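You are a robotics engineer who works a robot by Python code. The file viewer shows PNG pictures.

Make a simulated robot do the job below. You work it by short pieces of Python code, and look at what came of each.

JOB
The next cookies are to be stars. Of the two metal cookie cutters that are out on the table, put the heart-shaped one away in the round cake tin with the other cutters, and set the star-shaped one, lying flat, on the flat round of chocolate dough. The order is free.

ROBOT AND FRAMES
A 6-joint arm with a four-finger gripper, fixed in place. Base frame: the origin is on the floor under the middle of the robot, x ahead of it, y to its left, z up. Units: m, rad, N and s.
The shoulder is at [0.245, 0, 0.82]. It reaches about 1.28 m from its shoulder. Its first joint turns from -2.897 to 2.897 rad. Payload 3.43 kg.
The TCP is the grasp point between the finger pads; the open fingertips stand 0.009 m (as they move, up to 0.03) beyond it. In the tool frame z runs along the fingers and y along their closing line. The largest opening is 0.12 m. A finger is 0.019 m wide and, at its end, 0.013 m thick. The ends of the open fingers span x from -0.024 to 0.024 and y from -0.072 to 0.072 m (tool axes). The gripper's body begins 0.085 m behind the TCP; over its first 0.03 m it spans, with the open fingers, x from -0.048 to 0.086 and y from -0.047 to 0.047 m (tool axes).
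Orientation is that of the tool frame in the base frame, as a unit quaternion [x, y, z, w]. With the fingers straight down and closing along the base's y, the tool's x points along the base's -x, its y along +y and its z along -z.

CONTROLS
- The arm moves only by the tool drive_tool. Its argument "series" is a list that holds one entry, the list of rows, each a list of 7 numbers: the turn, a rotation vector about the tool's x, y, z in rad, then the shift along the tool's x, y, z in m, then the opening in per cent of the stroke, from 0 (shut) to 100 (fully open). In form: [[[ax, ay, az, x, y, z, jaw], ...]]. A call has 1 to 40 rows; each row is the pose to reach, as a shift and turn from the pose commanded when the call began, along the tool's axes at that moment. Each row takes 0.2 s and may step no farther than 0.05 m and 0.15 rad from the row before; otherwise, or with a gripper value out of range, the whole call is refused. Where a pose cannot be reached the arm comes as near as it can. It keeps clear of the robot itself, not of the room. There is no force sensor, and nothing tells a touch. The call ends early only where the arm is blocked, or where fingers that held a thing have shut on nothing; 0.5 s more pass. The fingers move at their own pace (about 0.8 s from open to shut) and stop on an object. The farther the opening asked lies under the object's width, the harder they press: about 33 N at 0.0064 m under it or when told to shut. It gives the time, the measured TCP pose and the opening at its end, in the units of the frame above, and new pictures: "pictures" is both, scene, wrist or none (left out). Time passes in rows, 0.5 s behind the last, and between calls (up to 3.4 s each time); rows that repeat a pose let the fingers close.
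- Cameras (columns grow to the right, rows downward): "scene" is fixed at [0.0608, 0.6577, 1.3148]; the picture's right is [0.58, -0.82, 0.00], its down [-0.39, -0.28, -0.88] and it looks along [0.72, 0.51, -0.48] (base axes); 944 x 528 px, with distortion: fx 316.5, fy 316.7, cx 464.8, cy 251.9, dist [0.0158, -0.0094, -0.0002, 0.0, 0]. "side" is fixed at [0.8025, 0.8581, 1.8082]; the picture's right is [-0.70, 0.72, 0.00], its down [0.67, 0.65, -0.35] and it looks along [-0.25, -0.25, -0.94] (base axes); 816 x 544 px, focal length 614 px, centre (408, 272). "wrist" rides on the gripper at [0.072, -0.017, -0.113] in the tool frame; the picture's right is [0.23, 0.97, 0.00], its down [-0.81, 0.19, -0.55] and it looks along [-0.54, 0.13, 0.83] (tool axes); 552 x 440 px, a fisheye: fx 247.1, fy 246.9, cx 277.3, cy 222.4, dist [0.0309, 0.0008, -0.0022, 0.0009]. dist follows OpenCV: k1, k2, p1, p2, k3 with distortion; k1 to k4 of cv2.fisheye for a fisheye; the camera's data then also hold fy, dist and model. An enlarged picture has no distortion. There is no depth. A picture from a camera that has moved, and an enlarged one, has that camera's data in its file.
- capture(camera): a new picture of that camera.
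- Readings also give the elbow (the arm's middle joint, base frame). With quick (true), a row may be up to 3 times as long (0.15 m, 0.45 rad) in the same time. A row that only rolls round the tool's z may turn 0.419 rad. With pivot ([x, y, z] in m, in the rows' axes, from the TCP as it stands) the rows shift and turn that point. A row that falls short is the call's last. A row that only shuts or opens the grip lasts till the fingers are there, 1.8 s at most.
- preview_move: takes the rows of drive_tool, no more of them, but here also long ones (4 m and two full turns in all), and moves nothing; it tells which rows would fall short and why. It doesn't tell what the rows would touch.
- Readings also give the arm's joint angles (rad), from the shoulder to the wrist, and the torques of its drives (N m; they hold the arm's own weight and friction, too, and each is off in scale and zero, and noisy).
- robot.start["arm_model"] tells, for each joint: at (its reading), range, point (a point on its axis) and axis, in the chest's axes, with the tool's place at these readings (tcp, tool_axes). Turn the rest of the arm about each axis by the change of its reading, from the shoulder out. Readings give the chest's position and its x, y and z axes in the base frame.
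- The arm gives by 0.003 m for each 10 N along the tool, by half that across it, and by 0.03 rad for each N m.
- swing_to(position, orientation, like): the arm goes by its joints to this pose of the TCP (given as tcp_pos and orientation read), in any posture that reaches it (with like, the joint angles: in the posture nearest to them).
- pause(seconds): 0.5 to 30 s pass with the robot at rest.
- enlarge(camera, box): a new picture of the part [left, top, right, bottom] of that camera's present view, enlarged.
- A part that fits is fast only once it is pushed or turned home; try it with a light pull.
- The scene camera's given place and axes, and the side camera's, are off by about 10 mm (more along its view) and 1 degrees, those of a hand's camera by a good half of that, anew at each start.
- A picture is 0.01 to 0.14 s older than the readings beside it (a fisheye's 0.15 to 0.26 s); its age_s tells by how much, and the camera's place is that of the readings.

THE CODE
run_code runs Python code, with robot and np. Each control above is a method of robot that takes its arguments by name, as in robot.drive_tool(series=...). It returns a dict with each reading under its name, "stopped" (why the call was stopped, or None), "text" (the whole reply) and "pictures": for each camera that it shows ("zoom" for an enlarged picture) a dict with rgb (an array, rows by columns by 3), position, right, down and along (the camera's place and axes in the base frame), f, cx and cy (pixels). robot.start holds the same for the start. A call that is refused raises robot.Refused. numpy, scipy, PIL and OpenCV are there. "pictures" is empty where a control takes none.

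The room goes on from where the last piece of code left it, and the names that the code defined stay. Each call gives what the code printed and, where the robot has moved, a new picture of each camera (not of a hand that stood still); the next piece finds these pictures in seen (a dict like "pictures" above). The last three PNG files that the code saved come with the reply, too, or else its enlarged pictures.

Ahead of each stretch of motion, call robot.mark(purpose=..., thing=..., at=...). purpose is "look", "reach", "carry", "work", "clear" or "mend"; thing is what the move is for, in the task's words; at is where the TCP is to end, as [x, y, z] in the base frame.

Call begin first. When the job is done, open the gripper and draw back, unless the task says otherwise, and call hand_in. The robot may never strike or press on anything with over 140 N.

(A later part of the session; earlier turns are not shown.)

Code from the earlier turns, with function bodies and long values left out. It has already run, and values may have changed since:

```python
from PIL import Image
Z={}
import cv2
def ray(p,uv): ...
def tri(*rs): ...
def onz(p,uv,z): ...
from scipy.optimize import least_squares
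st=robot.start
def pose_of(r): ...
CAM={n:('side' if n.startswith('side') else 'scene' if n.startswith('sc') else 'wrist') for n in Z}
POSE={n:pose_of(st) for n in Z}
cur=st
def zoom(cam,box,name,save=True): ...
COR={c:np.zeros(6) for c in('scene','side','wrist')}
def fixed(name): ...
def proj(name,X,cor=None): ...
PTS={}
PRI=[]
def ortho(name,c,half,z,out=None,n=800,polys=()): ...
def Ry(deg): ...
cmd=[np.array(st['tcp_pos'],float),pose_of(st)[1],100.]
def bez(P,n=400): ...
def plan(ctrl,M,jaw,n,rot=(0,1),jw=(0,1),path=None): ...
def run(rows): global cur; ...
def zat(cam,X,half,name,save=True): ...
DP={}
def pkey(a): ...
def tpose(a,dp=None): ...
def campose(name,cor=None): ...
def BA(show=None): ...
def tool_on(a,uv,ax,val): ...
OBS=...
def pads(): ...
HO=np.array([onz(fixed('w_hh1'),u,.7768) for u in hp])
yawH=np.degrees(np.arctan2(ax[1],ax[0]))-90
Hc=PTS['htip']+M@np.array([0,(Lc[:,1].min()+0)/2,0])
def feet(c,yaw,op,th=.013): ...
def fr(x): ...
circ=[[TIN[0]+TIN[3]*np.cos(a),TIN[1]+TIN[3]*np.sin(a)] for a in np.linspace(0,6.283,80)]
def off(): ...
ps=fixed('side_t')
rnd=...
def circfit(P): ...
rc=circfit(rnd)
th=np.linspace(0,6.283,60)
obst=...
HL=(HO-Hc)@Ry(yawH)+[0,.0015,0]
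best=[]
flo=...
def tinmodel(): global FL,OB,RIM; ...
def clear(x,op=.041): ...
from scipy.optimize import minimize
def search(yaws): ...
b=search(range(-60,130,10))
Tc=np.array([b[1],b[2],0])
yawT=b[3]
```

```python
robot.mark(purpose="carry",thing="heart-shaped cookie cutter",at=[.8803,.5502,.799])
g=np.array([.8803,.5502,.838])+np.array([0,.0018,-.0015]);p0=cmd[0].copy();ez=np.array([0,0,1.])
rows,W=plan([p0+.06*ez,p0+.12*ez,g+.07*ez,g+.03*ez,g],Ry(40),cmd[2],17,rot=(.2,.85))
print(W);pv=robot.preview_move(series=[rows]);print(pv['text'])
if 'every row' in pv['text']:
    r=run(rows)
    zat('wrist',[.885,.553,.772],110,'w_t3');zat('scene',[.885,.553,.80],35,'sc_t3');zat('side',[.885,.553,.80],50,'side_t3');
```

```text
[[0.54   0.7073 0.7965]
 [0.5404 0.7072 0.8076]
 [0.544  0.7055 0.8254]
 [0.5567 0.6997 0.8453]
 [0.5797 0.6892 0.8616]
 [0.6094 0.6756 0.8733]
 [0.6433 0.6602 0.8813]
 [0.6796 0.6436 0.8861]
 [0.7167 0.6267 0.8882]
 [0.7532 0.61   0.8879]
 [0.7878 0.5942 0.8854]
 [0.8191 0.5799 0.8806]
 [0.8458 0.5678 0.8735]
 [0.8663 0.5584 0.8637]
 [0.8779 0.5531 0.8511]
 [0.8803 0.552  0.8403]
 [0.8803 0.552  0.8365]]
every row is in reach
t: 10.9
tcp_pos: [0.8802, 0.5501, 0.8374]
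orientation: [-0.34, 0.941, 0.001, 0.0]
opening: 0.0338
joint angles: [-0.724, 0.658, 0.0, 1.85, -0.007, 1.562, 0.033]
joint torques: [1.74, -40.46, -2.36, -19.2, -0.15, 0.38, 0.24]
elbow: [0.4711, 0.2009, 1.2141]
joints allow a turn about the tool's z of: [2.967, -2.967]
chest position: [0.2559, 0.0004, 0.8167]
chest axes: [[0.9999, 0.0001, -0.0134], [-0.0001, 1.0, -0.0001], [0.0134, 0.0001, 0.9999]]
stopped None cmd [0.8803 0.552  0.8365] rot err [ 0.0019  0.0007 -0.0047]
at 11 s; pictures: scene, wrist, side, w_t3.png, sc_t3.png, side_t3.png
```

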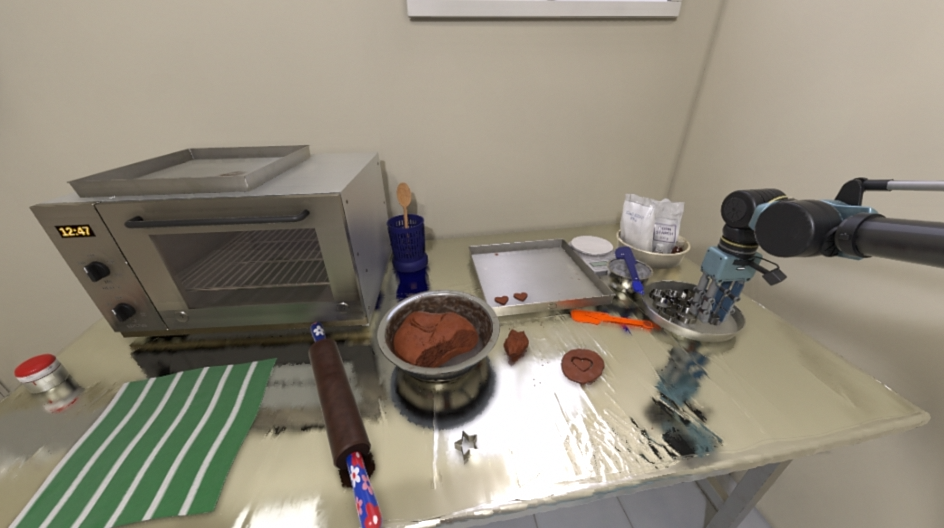

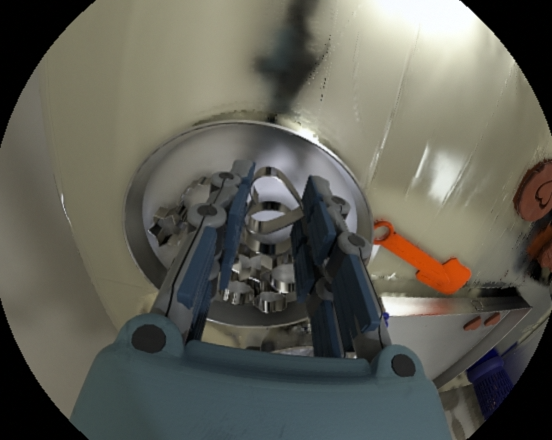

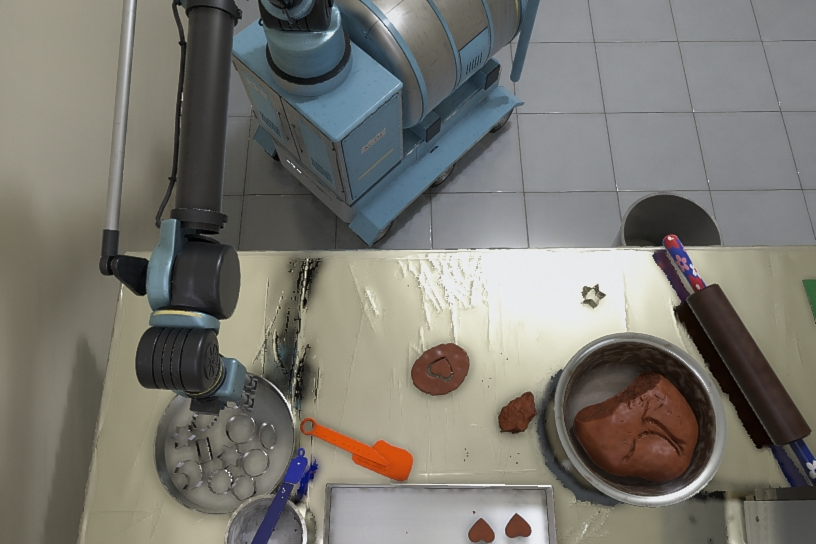

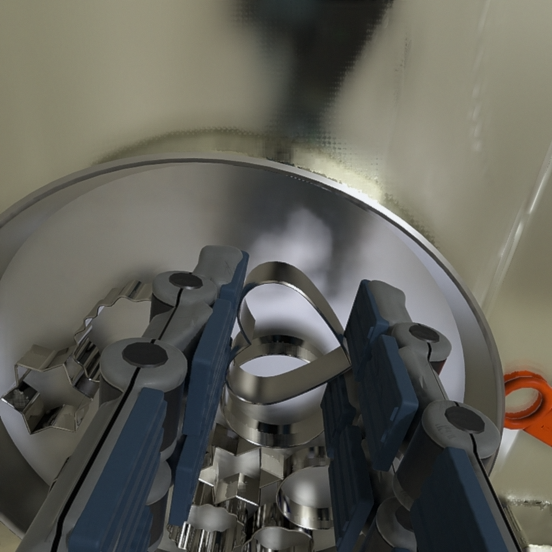

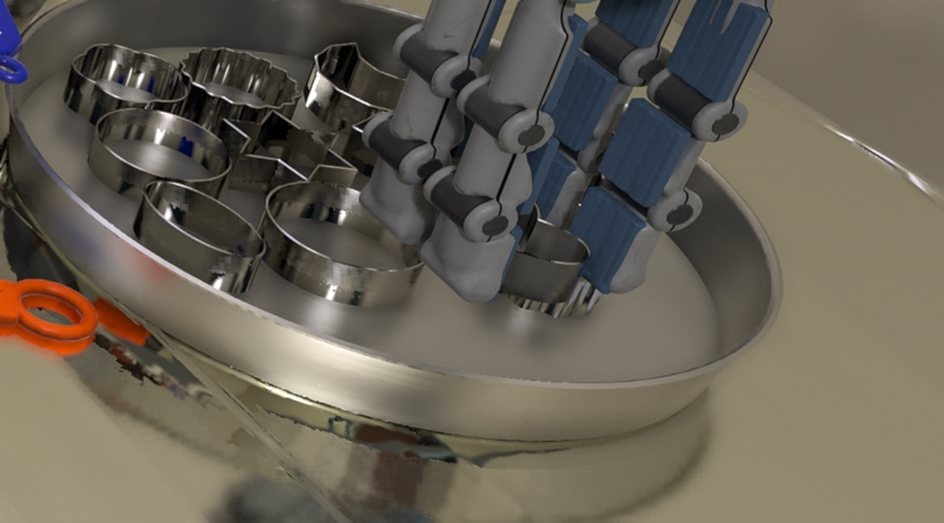

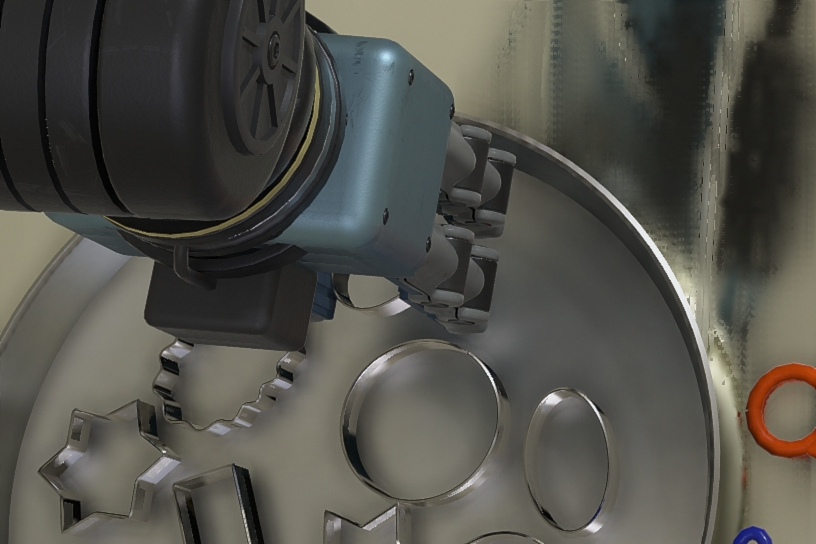

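```python
def overlay(name,polys,out,sc=1.6):
    im=cv2.resize(np.ascontiguousarray(Z[name]['rgb']),None,fx=sc,fy=sc,interpolation=cv2.INTER_CUBIC)
    for P in polys:
        for q in proj(name,np.array(P)): cv2.circle(im,tuple(int(round(v)) for v in (q+.5)*sc-.5),1,(0,255,0),-1)
    Image.fromarray(im).save(out+'.png')
def c3(x,n=120):
    t=np.linspace(0,6.283,n);return np.c_[x[0]+x[3]*np.cos(t),x[1]+x[3]*np.sin(t),np.full(n,x[2])]
overlay('w_t3',[c3(FL),c3(RIM)]+[np.c_[o,np.full(len(o),.781)] for o in OB],'ov')
zoom('wrist',[140,170,220,255],'w_t4');zoom('wrist',[215,195,320,320],'w_t5');
```

```text
at 11 s; pictures: ov.png, w_t4.png, w_t5.png
```

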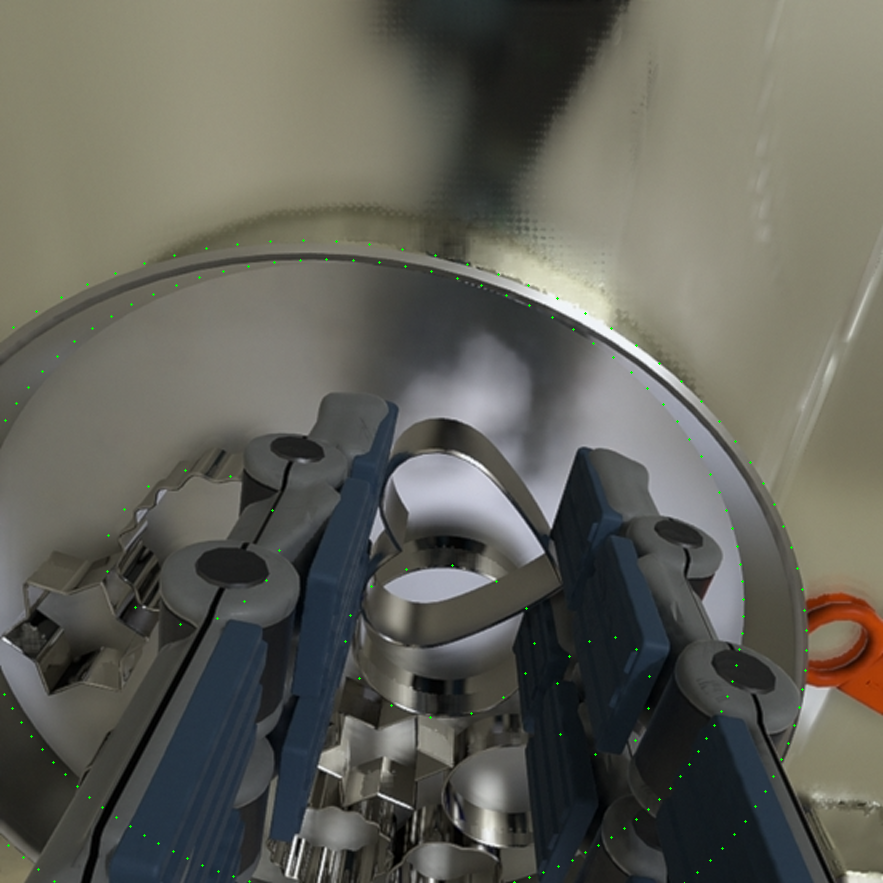

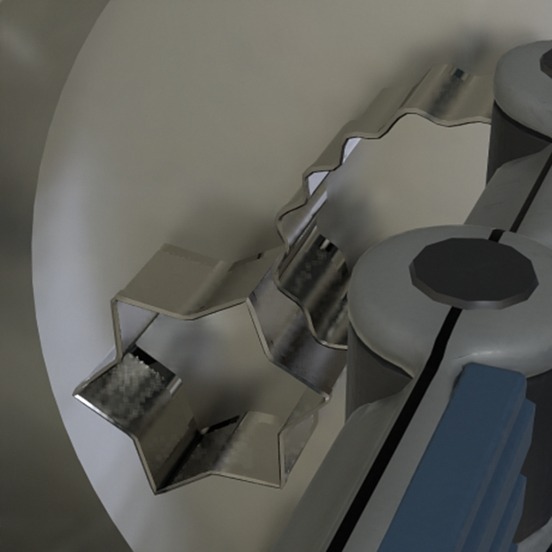

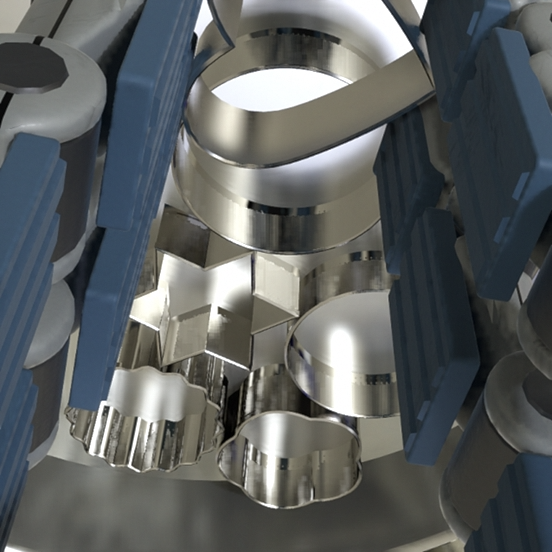

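```python
OBS+=[('q1','w_t4',(113,298)),('q1','side_t3',(74,408)),('q2','w_t4',(73,395)),('q2','side_t3',(38,472)),('q3','w_t4',(156,493)),('q3','side_t3',(62,532)),('q4','w_t4',(281,487)),('q4','side_t3',(129,517)),
('q1','sc_t',(657,232)),('q2','sc_t',(606,210)),('q3','sc_t',(573,222)),('ring','w_t3',(524,401)),
('Td3','w_t3',(185,279),(1,-1)),('Td3','w_t3',(424,332),(1,1)),('Td3','sc_t3',(680,213),(1,-1)),('Td3','sc_t3',(495,226),(1,1)),
('Tm3','w_t3',(145,353),(1,-1)),('Tm3','w_t3',(465,418),(1,1)),('Tm3','sc_t3',(724,124),(1,-1)),('Tm3','sc_t3',(531,136),(1,1)),
('htip','w_h2',(357,315)),('hnotch','w_h2',(231,284)),('dtip','w_d2',(298,161)),('Tb','sc_g2',(437,42),(1,1)),
('itip','w_d2',(302,180)),('itip','sc_d',(477,308)),('itip','side_h',(383,313)),('inotch','w_d2',(278,328)),('inotch','sc_d',(457,198)),('inotch','side_h',(358,387))]
BA(show=['q1','q2','q3','q4','r1','Td3','Td0','Td','htip','c1','k','dtip','dnotch','itip','inotch','s1','s2','s3','s4','s5'])
def below(a,uv,X):
    zs=np.arange(.74,.8,.0001);P=np.c_[np.tile(X[:2],(len(zs),1)),zs];e=np.linalg.norm(proj(a,P)-uv,axis=1);return zs[e.argmin()],e.min()
print('floor',below('w_t4',(164,244),PTS['q1']))
print('star refl',below('sc_s',(453,443),PTS['s1']),below('sc_s',(375,336),PTS['s2']),below('sc_s',(372,291),PTS['s2']))
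flo['w_t3']=[(465,385),(440,290),(400,235),(30,230),(90,188),(20,455)];flo['w_t4']=[(32,250),(60,100),(80,470)]
tinmodel();b=search([35,40,45])
t,M=tpose('w_t3');Xt=tool_on('w_t3',(351,368),2,.0177);print(Xt,tool_on('w_t3',(250,344),2,.0177))
HLt=HL-HL[0]+Xt
overlay('w_t3',[t+HLt@M.T,t+(HLt+[0,0,.015])@M.T],'ov',2)
```

```text
cost 633.2002698832764 124
scene [-0.007  -0.0104  0.0006  0.0063 -0.0076  0.0137] [0.0011 0.0032 0.0022 0.0026 0.0015 0.0019]
side [-0.0092  0.0084 -0.0087  0.011   0.0117  0.0019] [0.0026 0.0031 0.0034 0.0029 0.0025 0.0013]
wrist [ 0.0039  0.0021 -0.0093 -0.0011 -0.002  -0.0078] [0.0003 0.0019 0.0029 0.0023 0.0017 0.0015]
[0.2026 0.5432 1.0457] [-0.0001 -0.0001 -0.0006 -0.0001  0.0049 -0.0072]
[0.5397 0.6961 0.8663] [-0.0004  0.0001  0.0001 -0.0061  0.0038 -0.0081]
[0.5402 0.7057 0.7942] [ 0.0004 -0.0006  0.0001 -0.0029 -0.0014 -0.0051]
[0.8802 0.5501 0.8374] [-0.0002  0.0005  0.0006  0.0081 -0.0057  0.0188]
Td [ 0.0249  0.0435 -0.0129] [0.0004 0.0002 0.0035]
Td0 [ 0.0241  0.0727 -0.0311] [0.0004 0.0003 0.0035]
Td3 [ 0.0283  0.0291 -0.0147] [0.0005 0.0002 0.0035]
c1 [0.5141 0.807  0.7722] [0.0006 0.0007 0.0036]
dnotch [0.6205 0.757  0.7802] [0.0007 0.0006 0.0036]
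dtip [0.5872 0.7413 0.7793] [0.0006 0.0006 0.0035]
htip [0.5339 0.7227 0.7866] [0.0005 0.0005 0.0035]
inotch [0.6147 0.7545 0.7786] [0.0007 0.0006 0.0036]
itip [0.5897 0.7429 0.779 ] [0.0006 0.0006 0.0035]
k [0.5373 0.6041 0.7712] [0.0005 0.0005 0.0036]
q1 [0.9757 0.5111 0.8006] [0.0011 0.0007 0.0037]
q2 [0.997  0.5203 0.7957] [0.0012 0.0007 0.0037]
q3 [1.0031 0.5367 0.7915] [0.0012 0.0007 0.0037]
q4 [0.9852 0.5464 0.796 ] [0.0011 0.0007 0.0037]
r1 [0.9558 0.5519 0.7923] [0.0012 0.0008 0.0037]
s1 [0.3002 0.8486 0.7867] [0.0007 0.0008 0.0035]
s2 [0.3077 0.8729 0.7866] [0.0007 0.0008 0.0035]
s3 [0.3334 0.8734 0.7868] [0.0007 0.0008 0.0035]
s4 [0.3414 0.8497 0.7869] [0.0007 0.0008 0.0035]
s5 [0.3217 0.8343 0.7867] [0.0007 0.0008 0.0035]
big ('ring', 'side_t', (675, 224), array([1., 1., 1.])) [-1.4607 -3.3553]
big ('ring', 'sc_t', (229, 343), array([1., 1., 1.])) [-2.6226 -0.064 ]
big ('r1', 'side_t', (326, 260), array([1., 1., 1.])) [-3.5856 -3.2087]
big ('r1', 'sc_t', (545, 248), array([1., 1., 1.])) [-4.2953  0.5066]
big ('r2', 'side_t', (289, 273), array([1., 1., 1.])) [-3.5772 -3.4834]
big ('r2', 'sc_t', (567, 236), array([1., 1., 1.])) [-3.7493  0.2181]
big ('r3', 'side_t', (343, 338), array([1., 1., 1.])) [-3.0529 -2.5872]
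big ('r3', 'sc_t', (459, 203), array([1., 1., 1.])) [-4.0968  0.3045]
big ('r4', 'side_t', (305, 352), array([1., 1., 1.])) [-3.4353 -3.2311]
big ('r4', 'sc_t', (482, 192), array([1., 1., 1.])) [-3.7237 -0.0804]
big ('q1', 'w_t4', (113, 298), array([1., 1., 1.])) [-2.089   5.2866]
big ('q2', 'w_t4', (73, 395), array([1., 1., 1.])) [4.2507 5.9722]
big ('q2', 'side_t3', (38, 472), array([1., 1., 1.])) [3.9099 7.6469]
big ('q3', 'w_t4', (156, 493), array([1., 1., 1.])) [ 2.2848 -5.7212]
big ('q3', 'side_t3', (62, 532), array([1., 1., 1.])) [3.5546 5.6728]
big ('q1', 'sc_t', (657, 232), array([1., 1., 1.])) [0.5662 8.2682]
big ('q2', 'sc_t', (606, 210), array([1., 1., 1.])) [17.7321  7.7483]
big ('q3', 'sc_t', (573, 222), array([1., 1., 1.])) [  7.3821 -10.2871]
big ('Td3', 'w_t3', (185, 279), array([ 1., -1.,  1.])) [-1.8151 -2.707 ]
big ('Td3', 'w_t3', (424, 332), array([1., 1., 1.])) [ 2.2776 -1.7523]
big ('Td3', 'sc_t3', (680, 213), array([ 1., -1.,  1.])) [-4.0377 -1.7254]
big ('Tm3', 'w_t3', (465, 418), array([1., 1., 1.])) [ 2.0575 -0.816 ]
big ('Tm3', 'sc_t3', (724, 124), array([ 1., -1.,  1.])) [-3.6016 -1.2223]
floor (np.float64(0.7829999999999953), np.float64(0.20517005495761204))
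star refl (np.float64(0.7566999999999982), np.float64(0.24432678763874435)) (np.float64(0.7562999999999982), np.float64(0.036388552294616315)) (np.float64(0.7713999999999965), np.float64(0.6859477671236097))
floor [0.9354 0.5829 0.7796 0.1031] [-0.0003 -0.0003 -0.0003 -0.0005 -0.     -0.0001  0.0003  0.001   0.0015
 -0.0006  0.0005  0.0044  0.0045 -0.0013 -0.     -0.0017 -0.0004 -0.0014
 -0.0005 -0.0007 -0.001   0.0007 -0.0017 -0.002  -0.0001]
rim [0.9357 0.5817 0.8028 0.1121]
[ 0.8748  0.5545 35.    ] [0.003  0.003  0.0074 0.0114]
[ 0.8774  0.5511 40.    ] [0.0034 0.0034 0.0043 0.0149]
[ 0.8792  0.5492 45.    ] [0.0032 0.0032 0.0032 0.0175]
[-0.0052  0.0233  0.0177] [-0.0042 -0.01    0.0177]
at 11 s; pictures: ov.png
```

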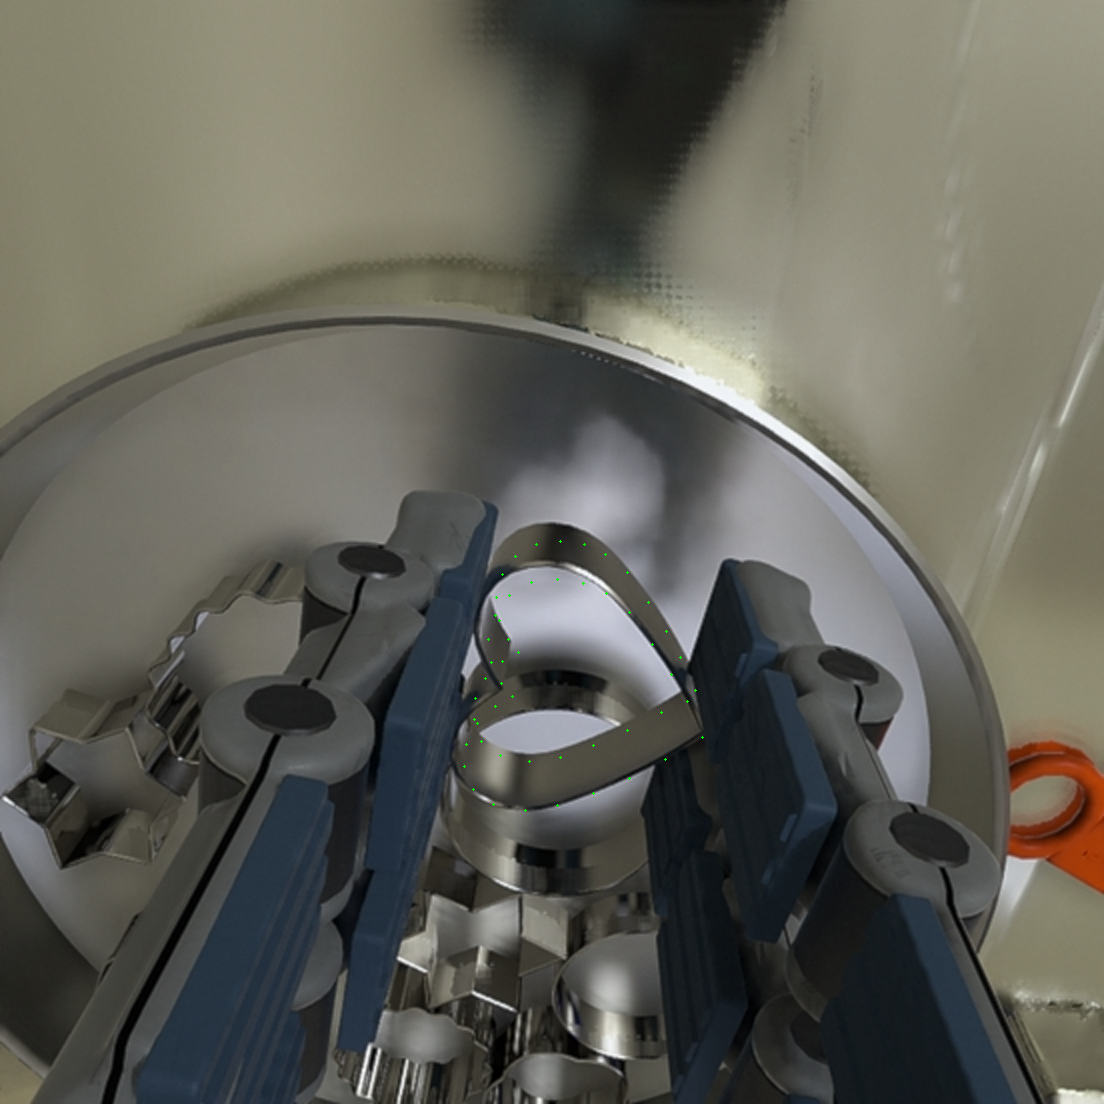

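```python
OBS[:]=[o for o in OBS if not(o[0].startswith('q') and o[1]=='sc_t')]
PRI.append(lambda P:(P['Td0'][2]+.0214)/.0005)
for c in COR: COR[c]=np.zeros(6)
DP.clear()
BA(show=['q1','q2','q3','q4','r1','Td3','Td0','Td','htip','c1','k','dtip','dnotch','itip','inotch','s1','s2','s3','s4','s5'])
print('floor',below('w_t4',(164,244),PTS['q1']))
print('star refl',below('sc_s',(453,443),PTS['s1']),below('sc_s',(375,336),PTS['s2']),below('sc_s',(372,291),PTS['s2']))
tinmodel();b=search([35,40,45])
t,M=tpose('w_t3');Xt=tool_on('w_t3',(351,368),2,.018);print(Xt,tool_on('w_t3',(250,344),2,.018))
HLt=HL-HL[0]+Xt
overlay('w_t3',[t+HLt@M.T,t+(HLt+[0,0,.015])@M.T,c3(FL)]+[np.c_[o,np.full(len(o),PTS['r1'][2])] for o in OB],'ov',2)
```

```text
cost 32.48920848829698 121
scene [-0.0002 -0.0032  0.0033  0.0049 -0.0186  0.0148] [0.0011 0.0018 0.0015 0.0027 0.0015 0.0019]
side [-0.0006  0.0041 -0.0027  0.0037  0.0035  0.0001] [0.0026 0.003  0.0017 0.0029 0.0025 0.0013]
wrist [ 0.0037 -0.0018 -0.0006  0.005  -0.0034 -0.0049] [0.0002 0.0005 0.0006 0.0023 0.0017 0.0015]
[0.2026 0.5432 1.0457] [ 0.0003 -0.0004 -0.0001  0.0022  0.0018 -0.0022]
[0.5397 0.6961 0.8663] [-0.0004  0.0003 -0.0003 -0.003   0.0015  0.0004]
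[0.5402 0.7057 0.7942] [-0.0003 -0.0002  0.0002 -0.0003 -0.0018 -0.001 ]
[0.8802 0.5501 0.8374] [ 0.0003  0.0001  0.0002 -0.0005 -0.0021 -0.0022]
Td [ 0.024   0.0435 -0.0033] [0.0004 0.0002 0.0009]
Td0 [ 0.0231  0.0727 -0.0214] [0.0004 0.0003 0.0005]
Td3 [ 0.0251  0.0292 -0.002 ] [0.0005 0.0002 0.001 ]
c1 [0.514  0.8074 0.7622] [0.0006 0.0007 0.0011]
dnotch [0.6205 0.7579 0.7701] [0.0007 0.0006 0.0011]
dtip [0.5873 0.742  0.7693] [0.0006 0.0006 0.001 ]
htip [0.534 0.723 0.777] [0.0005 0.0005 0.001 ]
inotch [0.6148 0.7554 0.7684] [0.0007 0.0006 0.001 ]
itip [0.5898 0.7437 0.769 ] [0.0006 0.0006 0.001 ]
k [0.5381 0.6046 0.7616] [0.0005 0.0005 0.0011]
q1 [0.9807 0.5083 0.782 ] [0.0012 0.0007 0.0016]
q2 [1.     0.5151 0.7813] [0.0012 0.0008 0.0016]
q3 [1.0057 0.534  0.7812] [0.0012 0.0008 0.0015]
q4 [0.9892 0.5448 0.7813] [0.0011 0.0007 0.0015]
r1 [0.9584 0.5545 0.7802] [0.0012 0.0008 0.0014]
s1 [0.2999 0.8479 0.7769] [0.0007 0.0008 0.0011]
s2 [0.3073 0.8723 0.7768] [0.0007 0.0008 0.0011]
s3 [0.3329 0.8729 0.7769] [0.0007 0.0008 0.0011]
s4 [0.3411 0.8492 0.7771] [0.0007 0.0008 0.0011]
s5 [0.3214 0.8336 0.7769] [0.0007 0.0008 0.0011]
floor (np.float64(0.7660999999999971), np.float64(2.86182564889227))
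star refl (np.float64(0.7463999999999993), np.float64(0.06025205897787485)) (np.float64(0.7459999999999993), np.float64(0.20707978398217525)) (np.float64(0.7611999999999977), np.float64(0.33556538632262345))
floor [0.9392 0.5837 0.7647 0.1051] [ 0.0003  0.0005  0.0005  0.0003  0.0005  0.0002  0.0002  0.0004  0.0005
 -0.0009 -0.0007 -0.0001  0.0006  0.0004 -0.0008 -0.0005 -0.0006 -0.0013
 -0.0002  0.0006 -0.      0.001  -0.0004 -0.0007  0.0005]
rim [0.9383 0.5838 0.7904 0.1124]
[ 0.8767  0.5543 35.    ] [0.003  0.003  0.008  0.0115]
[ 0.8794  0.551  40.    ] [0.0034 0.0034 0.0049 0.0151]
[ 0.8815  0.5487 45.    ] [0.0033 0.0033 0.0033 0.0179]
[-0.0005  0.0205  0.018 ] [ 0.0006 -0.0105  0.018 ]
at 11 s; pictures: ov.png
```

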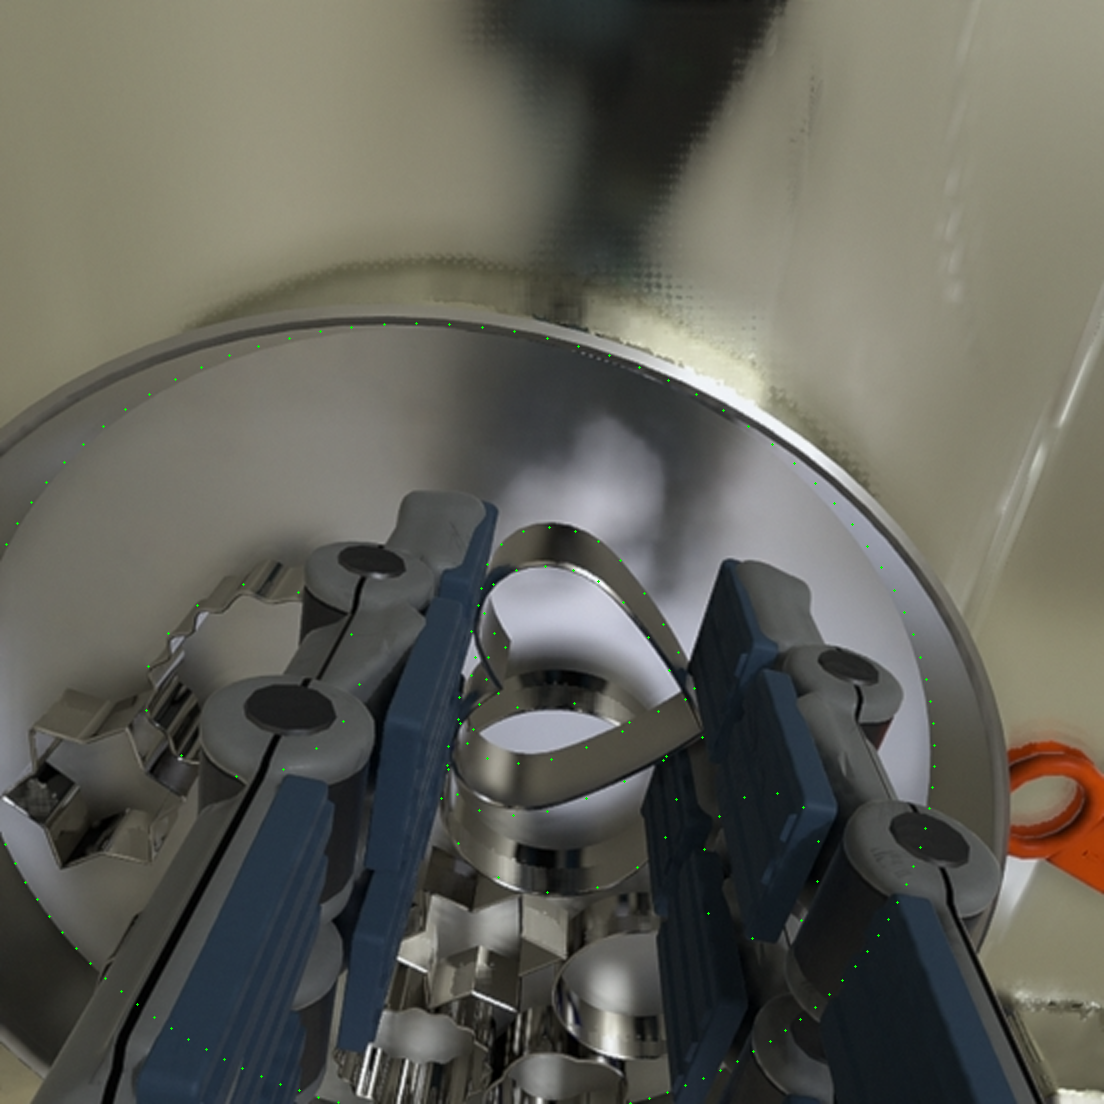

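```python
robot.mark(purpose="carry",thing="heart-shaped cookie cutter",at=[.8794,.5508,.798])
rows,W=plan([[.8793,.5526,.815],[.8793,.5526,.7968]],Ry(40),cmd[2],6)
r=run(rows)
zat('wrist',[.882,.552,.772],110,'w_t6');zat('scene',[.885,.553,.78],28,'sc_t6');zat('side',[.885,.553,.78],45,'side_t6');
```

```text
t: 12.3
tcp_pos: [0.8785, 0.5504, 0.7985]
orientation: [-0.344, 0.939, 0.0, -0.001]
opening: 0.0338
joint angles: [-0.726, 0.684, 0.0, 1.925, -0.007, 1.562, 0.024]
joint torques: [1.85, -40.16, -1.63, -18.83, -0.27, 0.18, 0.24]
elbow: [0.4817, 0.2094, 1.2051]
joints allow a turn about the tool's z of: [2.967, -2.967]
chest position: [0.2558, 0.0004, 0.8167]
chest axes: [[0.9999, 0.0001, -0.0134], [-0.0001, 1.0, -0.0001], [0.0134, 0.0001, 0.9999]]
stopped None cmd [0.8793 0.5526 0.7968] rot err [-0.0007  0.0019  0.0042]
at 12 s; pictures: scene, wrist, side, w_t6.png, sc_t6.png, side_t6.png
```

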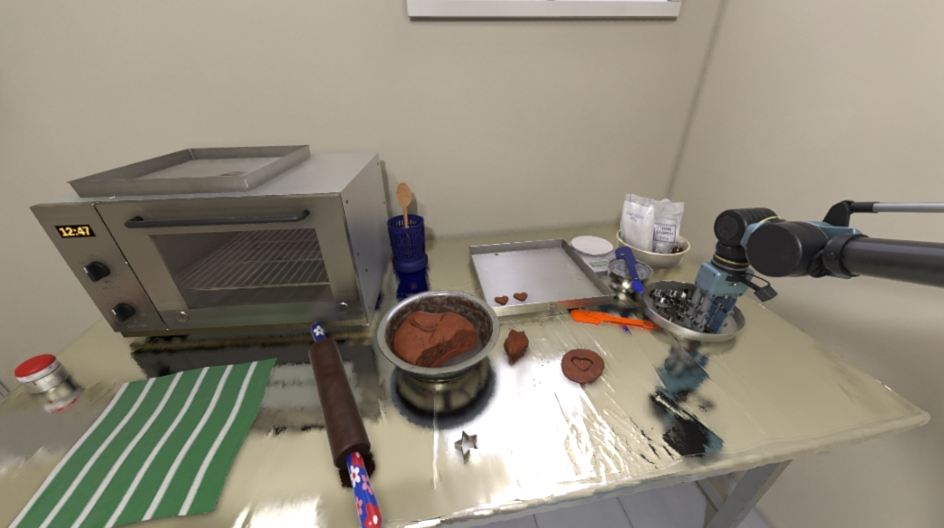

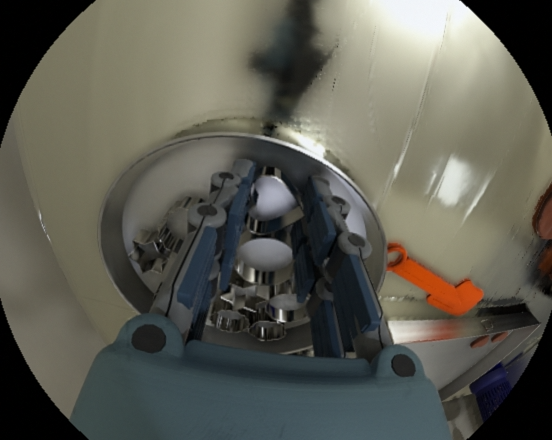

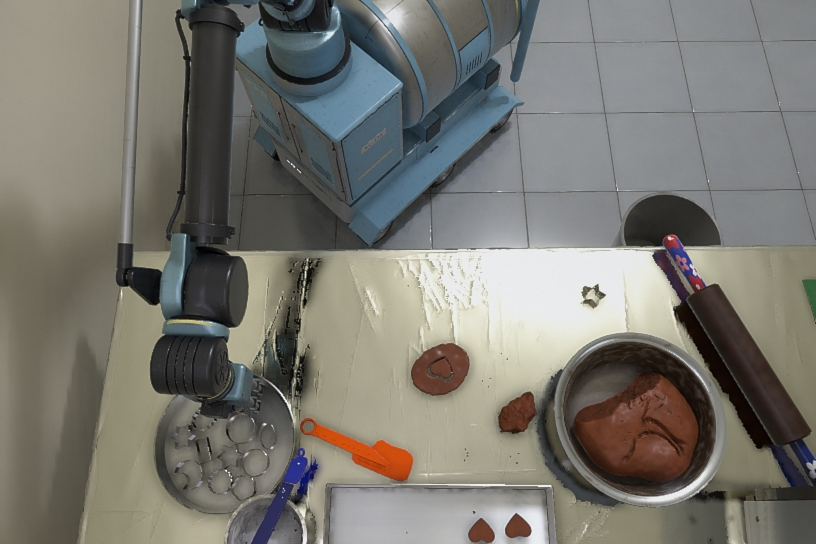

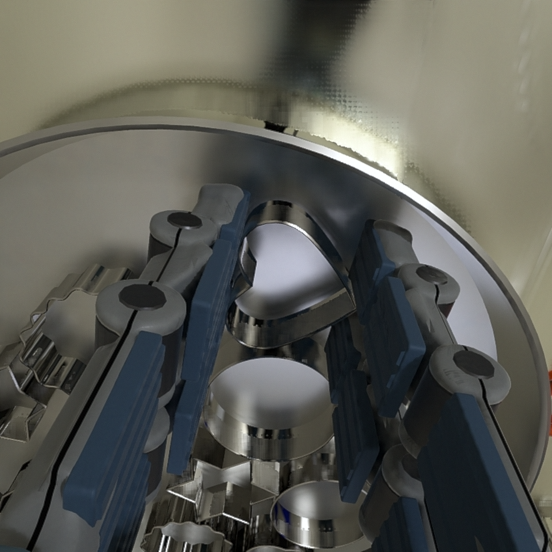

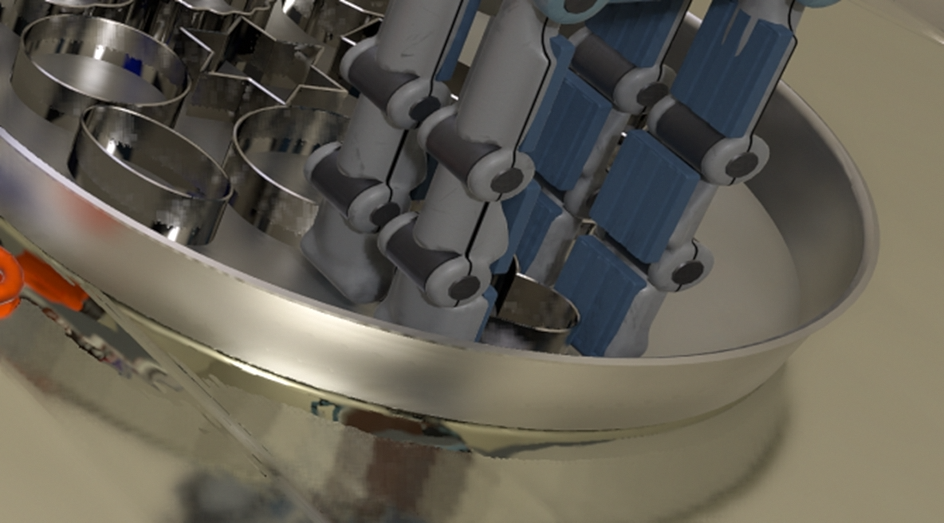

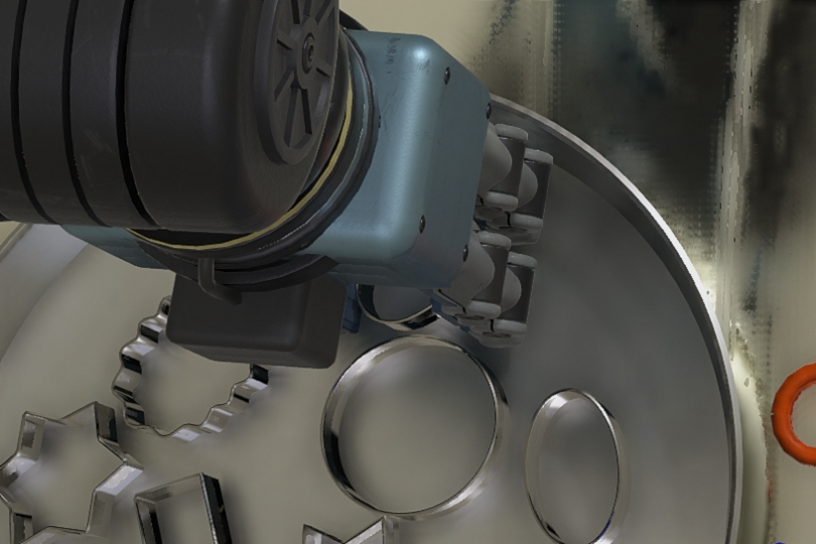

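```python
for c in('scene','side'): Z[c+'0']=st['pictures'][c];CAM[c+'0']=c;POSE[c+'0']=pose_of(st)
br={'side0':[(625,333),(555,420),(724,425),(650,506),(580,355),(700,370)],'scene0':[(377,335),(499,325),(440,291),(440,377)]}
s=least_squares(lambda x:[np.linalg.norm(onz(fixed(a),u,x[2])[:2]-x[:2])-x[3] for a in br for u in br[a]],[.43,1.0,.86,.12]);BW=s.x;print('bowl',BW,s.fun)
S=np.array([PTS['s%d'%i] for i in range(1,6)]);Sc=S.mean(0);an=np.degrees(np.arctan2(*(S-Sc)[:,1::-1].T));print(Sc,an,an%72,np.linalg.norm((S-Sc)[:,:2],axis=1))
yawS=(an%72).mean()+72-90;print('yaw',yawS,'gap to rim',np.linalg.norm(Sc[:2]-BW[:2])-BW[3])
print('pin',onz(fixed('side0'),(670,240),.79),onz(fixed('side0'),(690,298),.79))
hole=np.array([onz(fixed('w_d2'),u,.7697)[:2] for u in [(298,161),(250,180),(200,208),(150,240),(112,270),(93,312),(105,347),(140,372),(190,381),(240,375),(271,366),(305,385),(360,394),(415,385),(446,360),(455,325),(442,290),(400,243),(350,196)]])
dough=np.array([onz(fixed('side_h'),u,.768)[:2] for u in [(216,385),(235,325),(285,275),(350,247),(415,237),(465,262),(500,305),(504,360),(485,410),(445,460),(385,490),(320,497),(262,475),(226,432)]])
mm=cv2.moments((dough*1000).astype(np.float32));Dc=np.array([mm['m10'],mm['m01']])/mm['m00']/1000;print('dough centre',Dc)
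def star(c,yaw,n=8):
    V=[np.array(c[:2])+(.0217 if i%2==0 else .011)*np.array([np.cos(np.radians(yaw+90+36*i)),np.sin(np.radians(yaw+90+36*i))]) for i in range(11)]
    return np.array([V[i]+(V[i+1]-V[i])*t/n for i in range(10) for t in range(n)])
hc=(hole*1000).astype(np.float32)
def supp(c,yaw):
    P=np.array([q for q in star(c,yaw,4)*1000 if cv2.pointPolygonTest(hc,(float(q[0]),float(q[1])),True)<-2.5],np.float32)
    if len(P)<3: return -9
    return cv2.pointPolygonTest(cv2.convexHull(P),(float(c[0]*1000),float(c[1]*1000)),True)
res=[]
for yw in range(2,74,6):
    b=max((supp(Dc+[dx,dy],yw)-200*np.hypot(dx,dy),supp(Dc+[dx,dy],yw),dx,dy,yw) for dx in np.arange(-.012,.0121,.002) for dy in np.arange(-.008,.0081,.002));res.append(b);print(np.array(b))
b=max(res);ortho('side_d',Dc,.06,.7697,'o_d',polys=[hole,dough,star(Dc+b[2:4],b[4])]);
```

```text
bowl [0.4614 1.0304 0.8406 0.1319] [ 0.0018 -0.0005 -0.0018 -0.0021 -0.0047 -0.0026  0.0015  0.001   0.0033
  0.0041]
[0.3205 0.8552 0.7769] [-160.4841  127.7518   54.9878  -16.2135  -87.5686] [55.5159 55.7518 54.9878 55.7865 56.4314] [0.0219 0.0217 0.0217 0.0214 0.0216]
yaw 37.6946833441405 gap to rim 0.09291472534729173
pin [0.1494 0.89   0.79  ] [0.2162 0.9804 0.79  ]
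dough centre [0.6084 0.7514]
[7.0048 7.0048 0.     0.     2.    ]
[7.0048 7.0048 0.     0.     8.    ]
[ 7.0049  7.0049  0.      0.     14.    ]
[ 6.3057  6.7057 -0.002   0.     20.    ]
[-3.9072 -1.2239  0.012  -0.006  26.    ]
[-3.7537 -1.2239  0.012  -0.004  32.    ]
[-3.7537 -1.2239  0.012  -0.004  38.    ]
[ 4.7057  6.7057  0.006  -0.008  44.    ]
[ 4.7057  6.7057 -0.006   0.008  50.    ]
[ 4.3733  6.7057  0.01   -0.006  56.    ]
[ 6.3057  6.7057  0.     -0.002  62.    ]
[ 6.3057  6.7057  0.     -0.002  68.    ]
at 12 s; pictures: o_d.png
```

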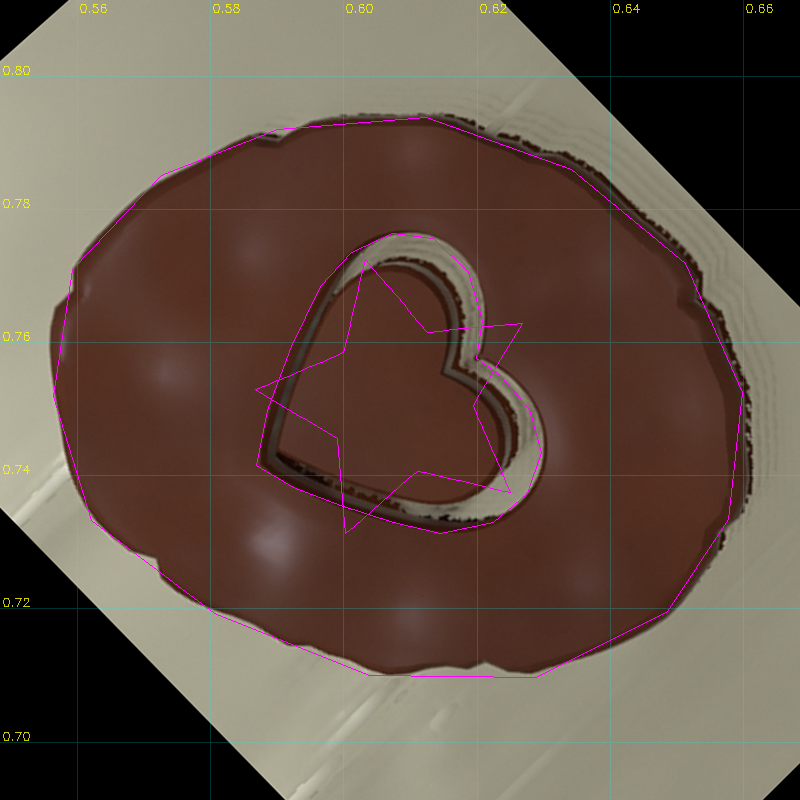

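```python
robot.mark(purpose="clear",thing="heart-shaped cookie cutter",at=[.8794,.5508,.798])
r=run([[0,0,0,0,0,0,35]])
zat('wrist',[.882,.552,.772],80,'w_t7');
```

```text
t: 12.8
tcp_pos: [0.8788, 0.5499, 0.7991]
orientation: [-0.344, 0.939, 0.0, -0.001]
opening: 0.0421
joint angles: [-0.724, 0.684, 0.0, 1.925, -0.007, 1.564, 0.024]
joint torques: [2.11, -39.96, -1.78, -18.57, -0.14, 0.36, 0.32]
elbow: [0.4793, 0.209, 1.2059]
joints allow a turn about the tool's z of: [2.967, -2.967]
chest position: [0.2559, 0.0004, 0.8167]
chest axes: [[0.9999, 0.0, -0.0134], [0.0, 1.0, -0.0001], [0.0134, 0.0001, 0.9999]]
stopped None cmd [0.8793 0.5526 0.7968] rot err [-0.0007  0.0019  0.0042]
at 13 s; pictures: scene, wrist, side, w_t7.png
```

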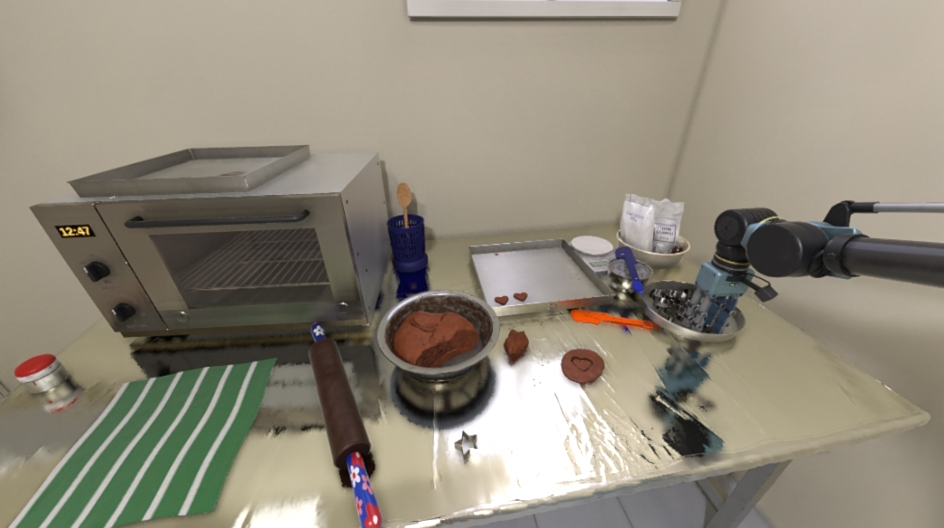

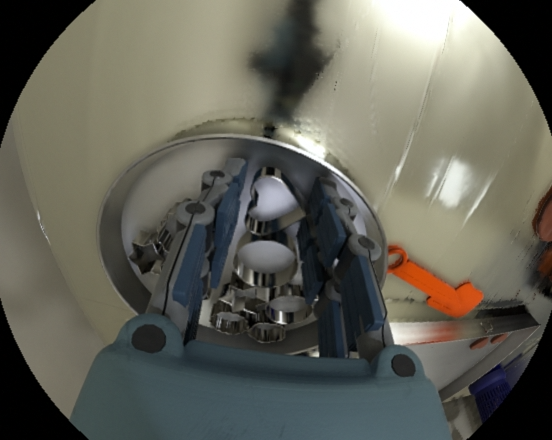

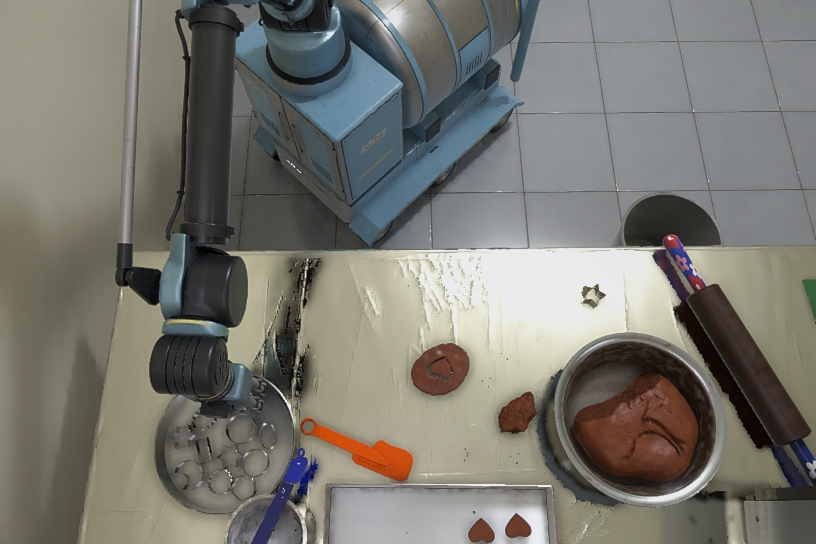

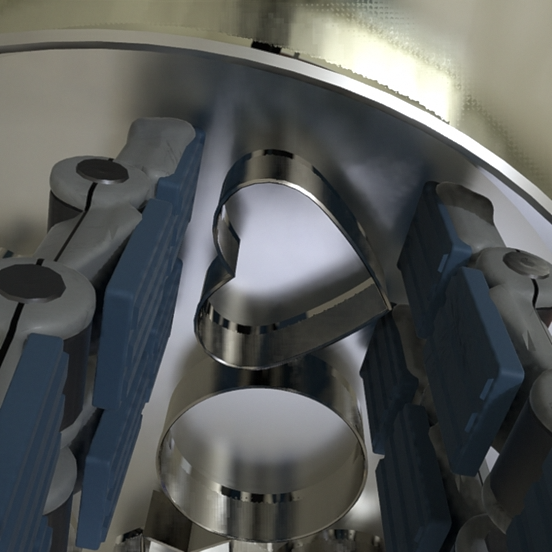

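```python
Ms=Ry(yawS);G=np.array([Sc[0],Sc[1],.7945])+Ms@[0,-.002,0]
robot.mark(purpose="reach",thing="star-shaped cookie cutter",at=G.tolist())
OFF=np.array([.0002,.0019,-.0015]);g=G+OFF;p0=cmd[0].copy()
Q=np.r_[np.linspace(p0,p0+.035*ez,30)[:-1],bez([p0+.035*ez,p0+.08*ez,p0+.13*ez,g+.13*ez,g+.08*ez,g+.03*ez]),np.linspace(g+.03*ez,g,30)[1:]]
rows,W=plan(None,Ms,50,27,rot=(.3,.7),jw=(.3,.6),path=Q)
print(np.linalg.norm(np.diff(W,axis=0),axis=1).max());pv=robot.preview_move(series=[rows]);print(pv['text'])
if 'every row' in pv['text']:
    r=run(rows)
    zat('wrist',Sc,80,'w_s2');zat('scene',Sc,35,'sc_s2');zoom("side",[140,360,320,520],"side_t8")
```

```text
0.044043063977806156
every row is in reach
t: 18.6
tcp_pos: [0.3221, 0.8527, 0.7928]
orientation: [-0.322, 0.947, -0.003, 0.001]
opening: 0.0591
joint angles: [-1.497, 0.747, 0.0, 1.906, -0.016, 1.573, 0.841]
joint torques: [1.84, -42.45, -1.46, -18.54, -0.15, 0.26, 0.22]
elbow: [0.2683, 0.338, 1.186]
joints allow a turn about the tool's z of: [2.094, -3.84]
chest position: [0.2557, 0.0004, 0.8168]
chest axes: [[0.9999, 0.0, -0.0132], [0.0, 1.0, -0.0001], [0.0132, 0.0001, 0.9999]]
stopped None cmd [0.3219 0.8555 0.793 ] rot err [-0.005  -0.0038 -0.0024]
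at 19 s; pictures: scene, wrist, side, w_s2.png, sc_s2.png, side_t8.png
```

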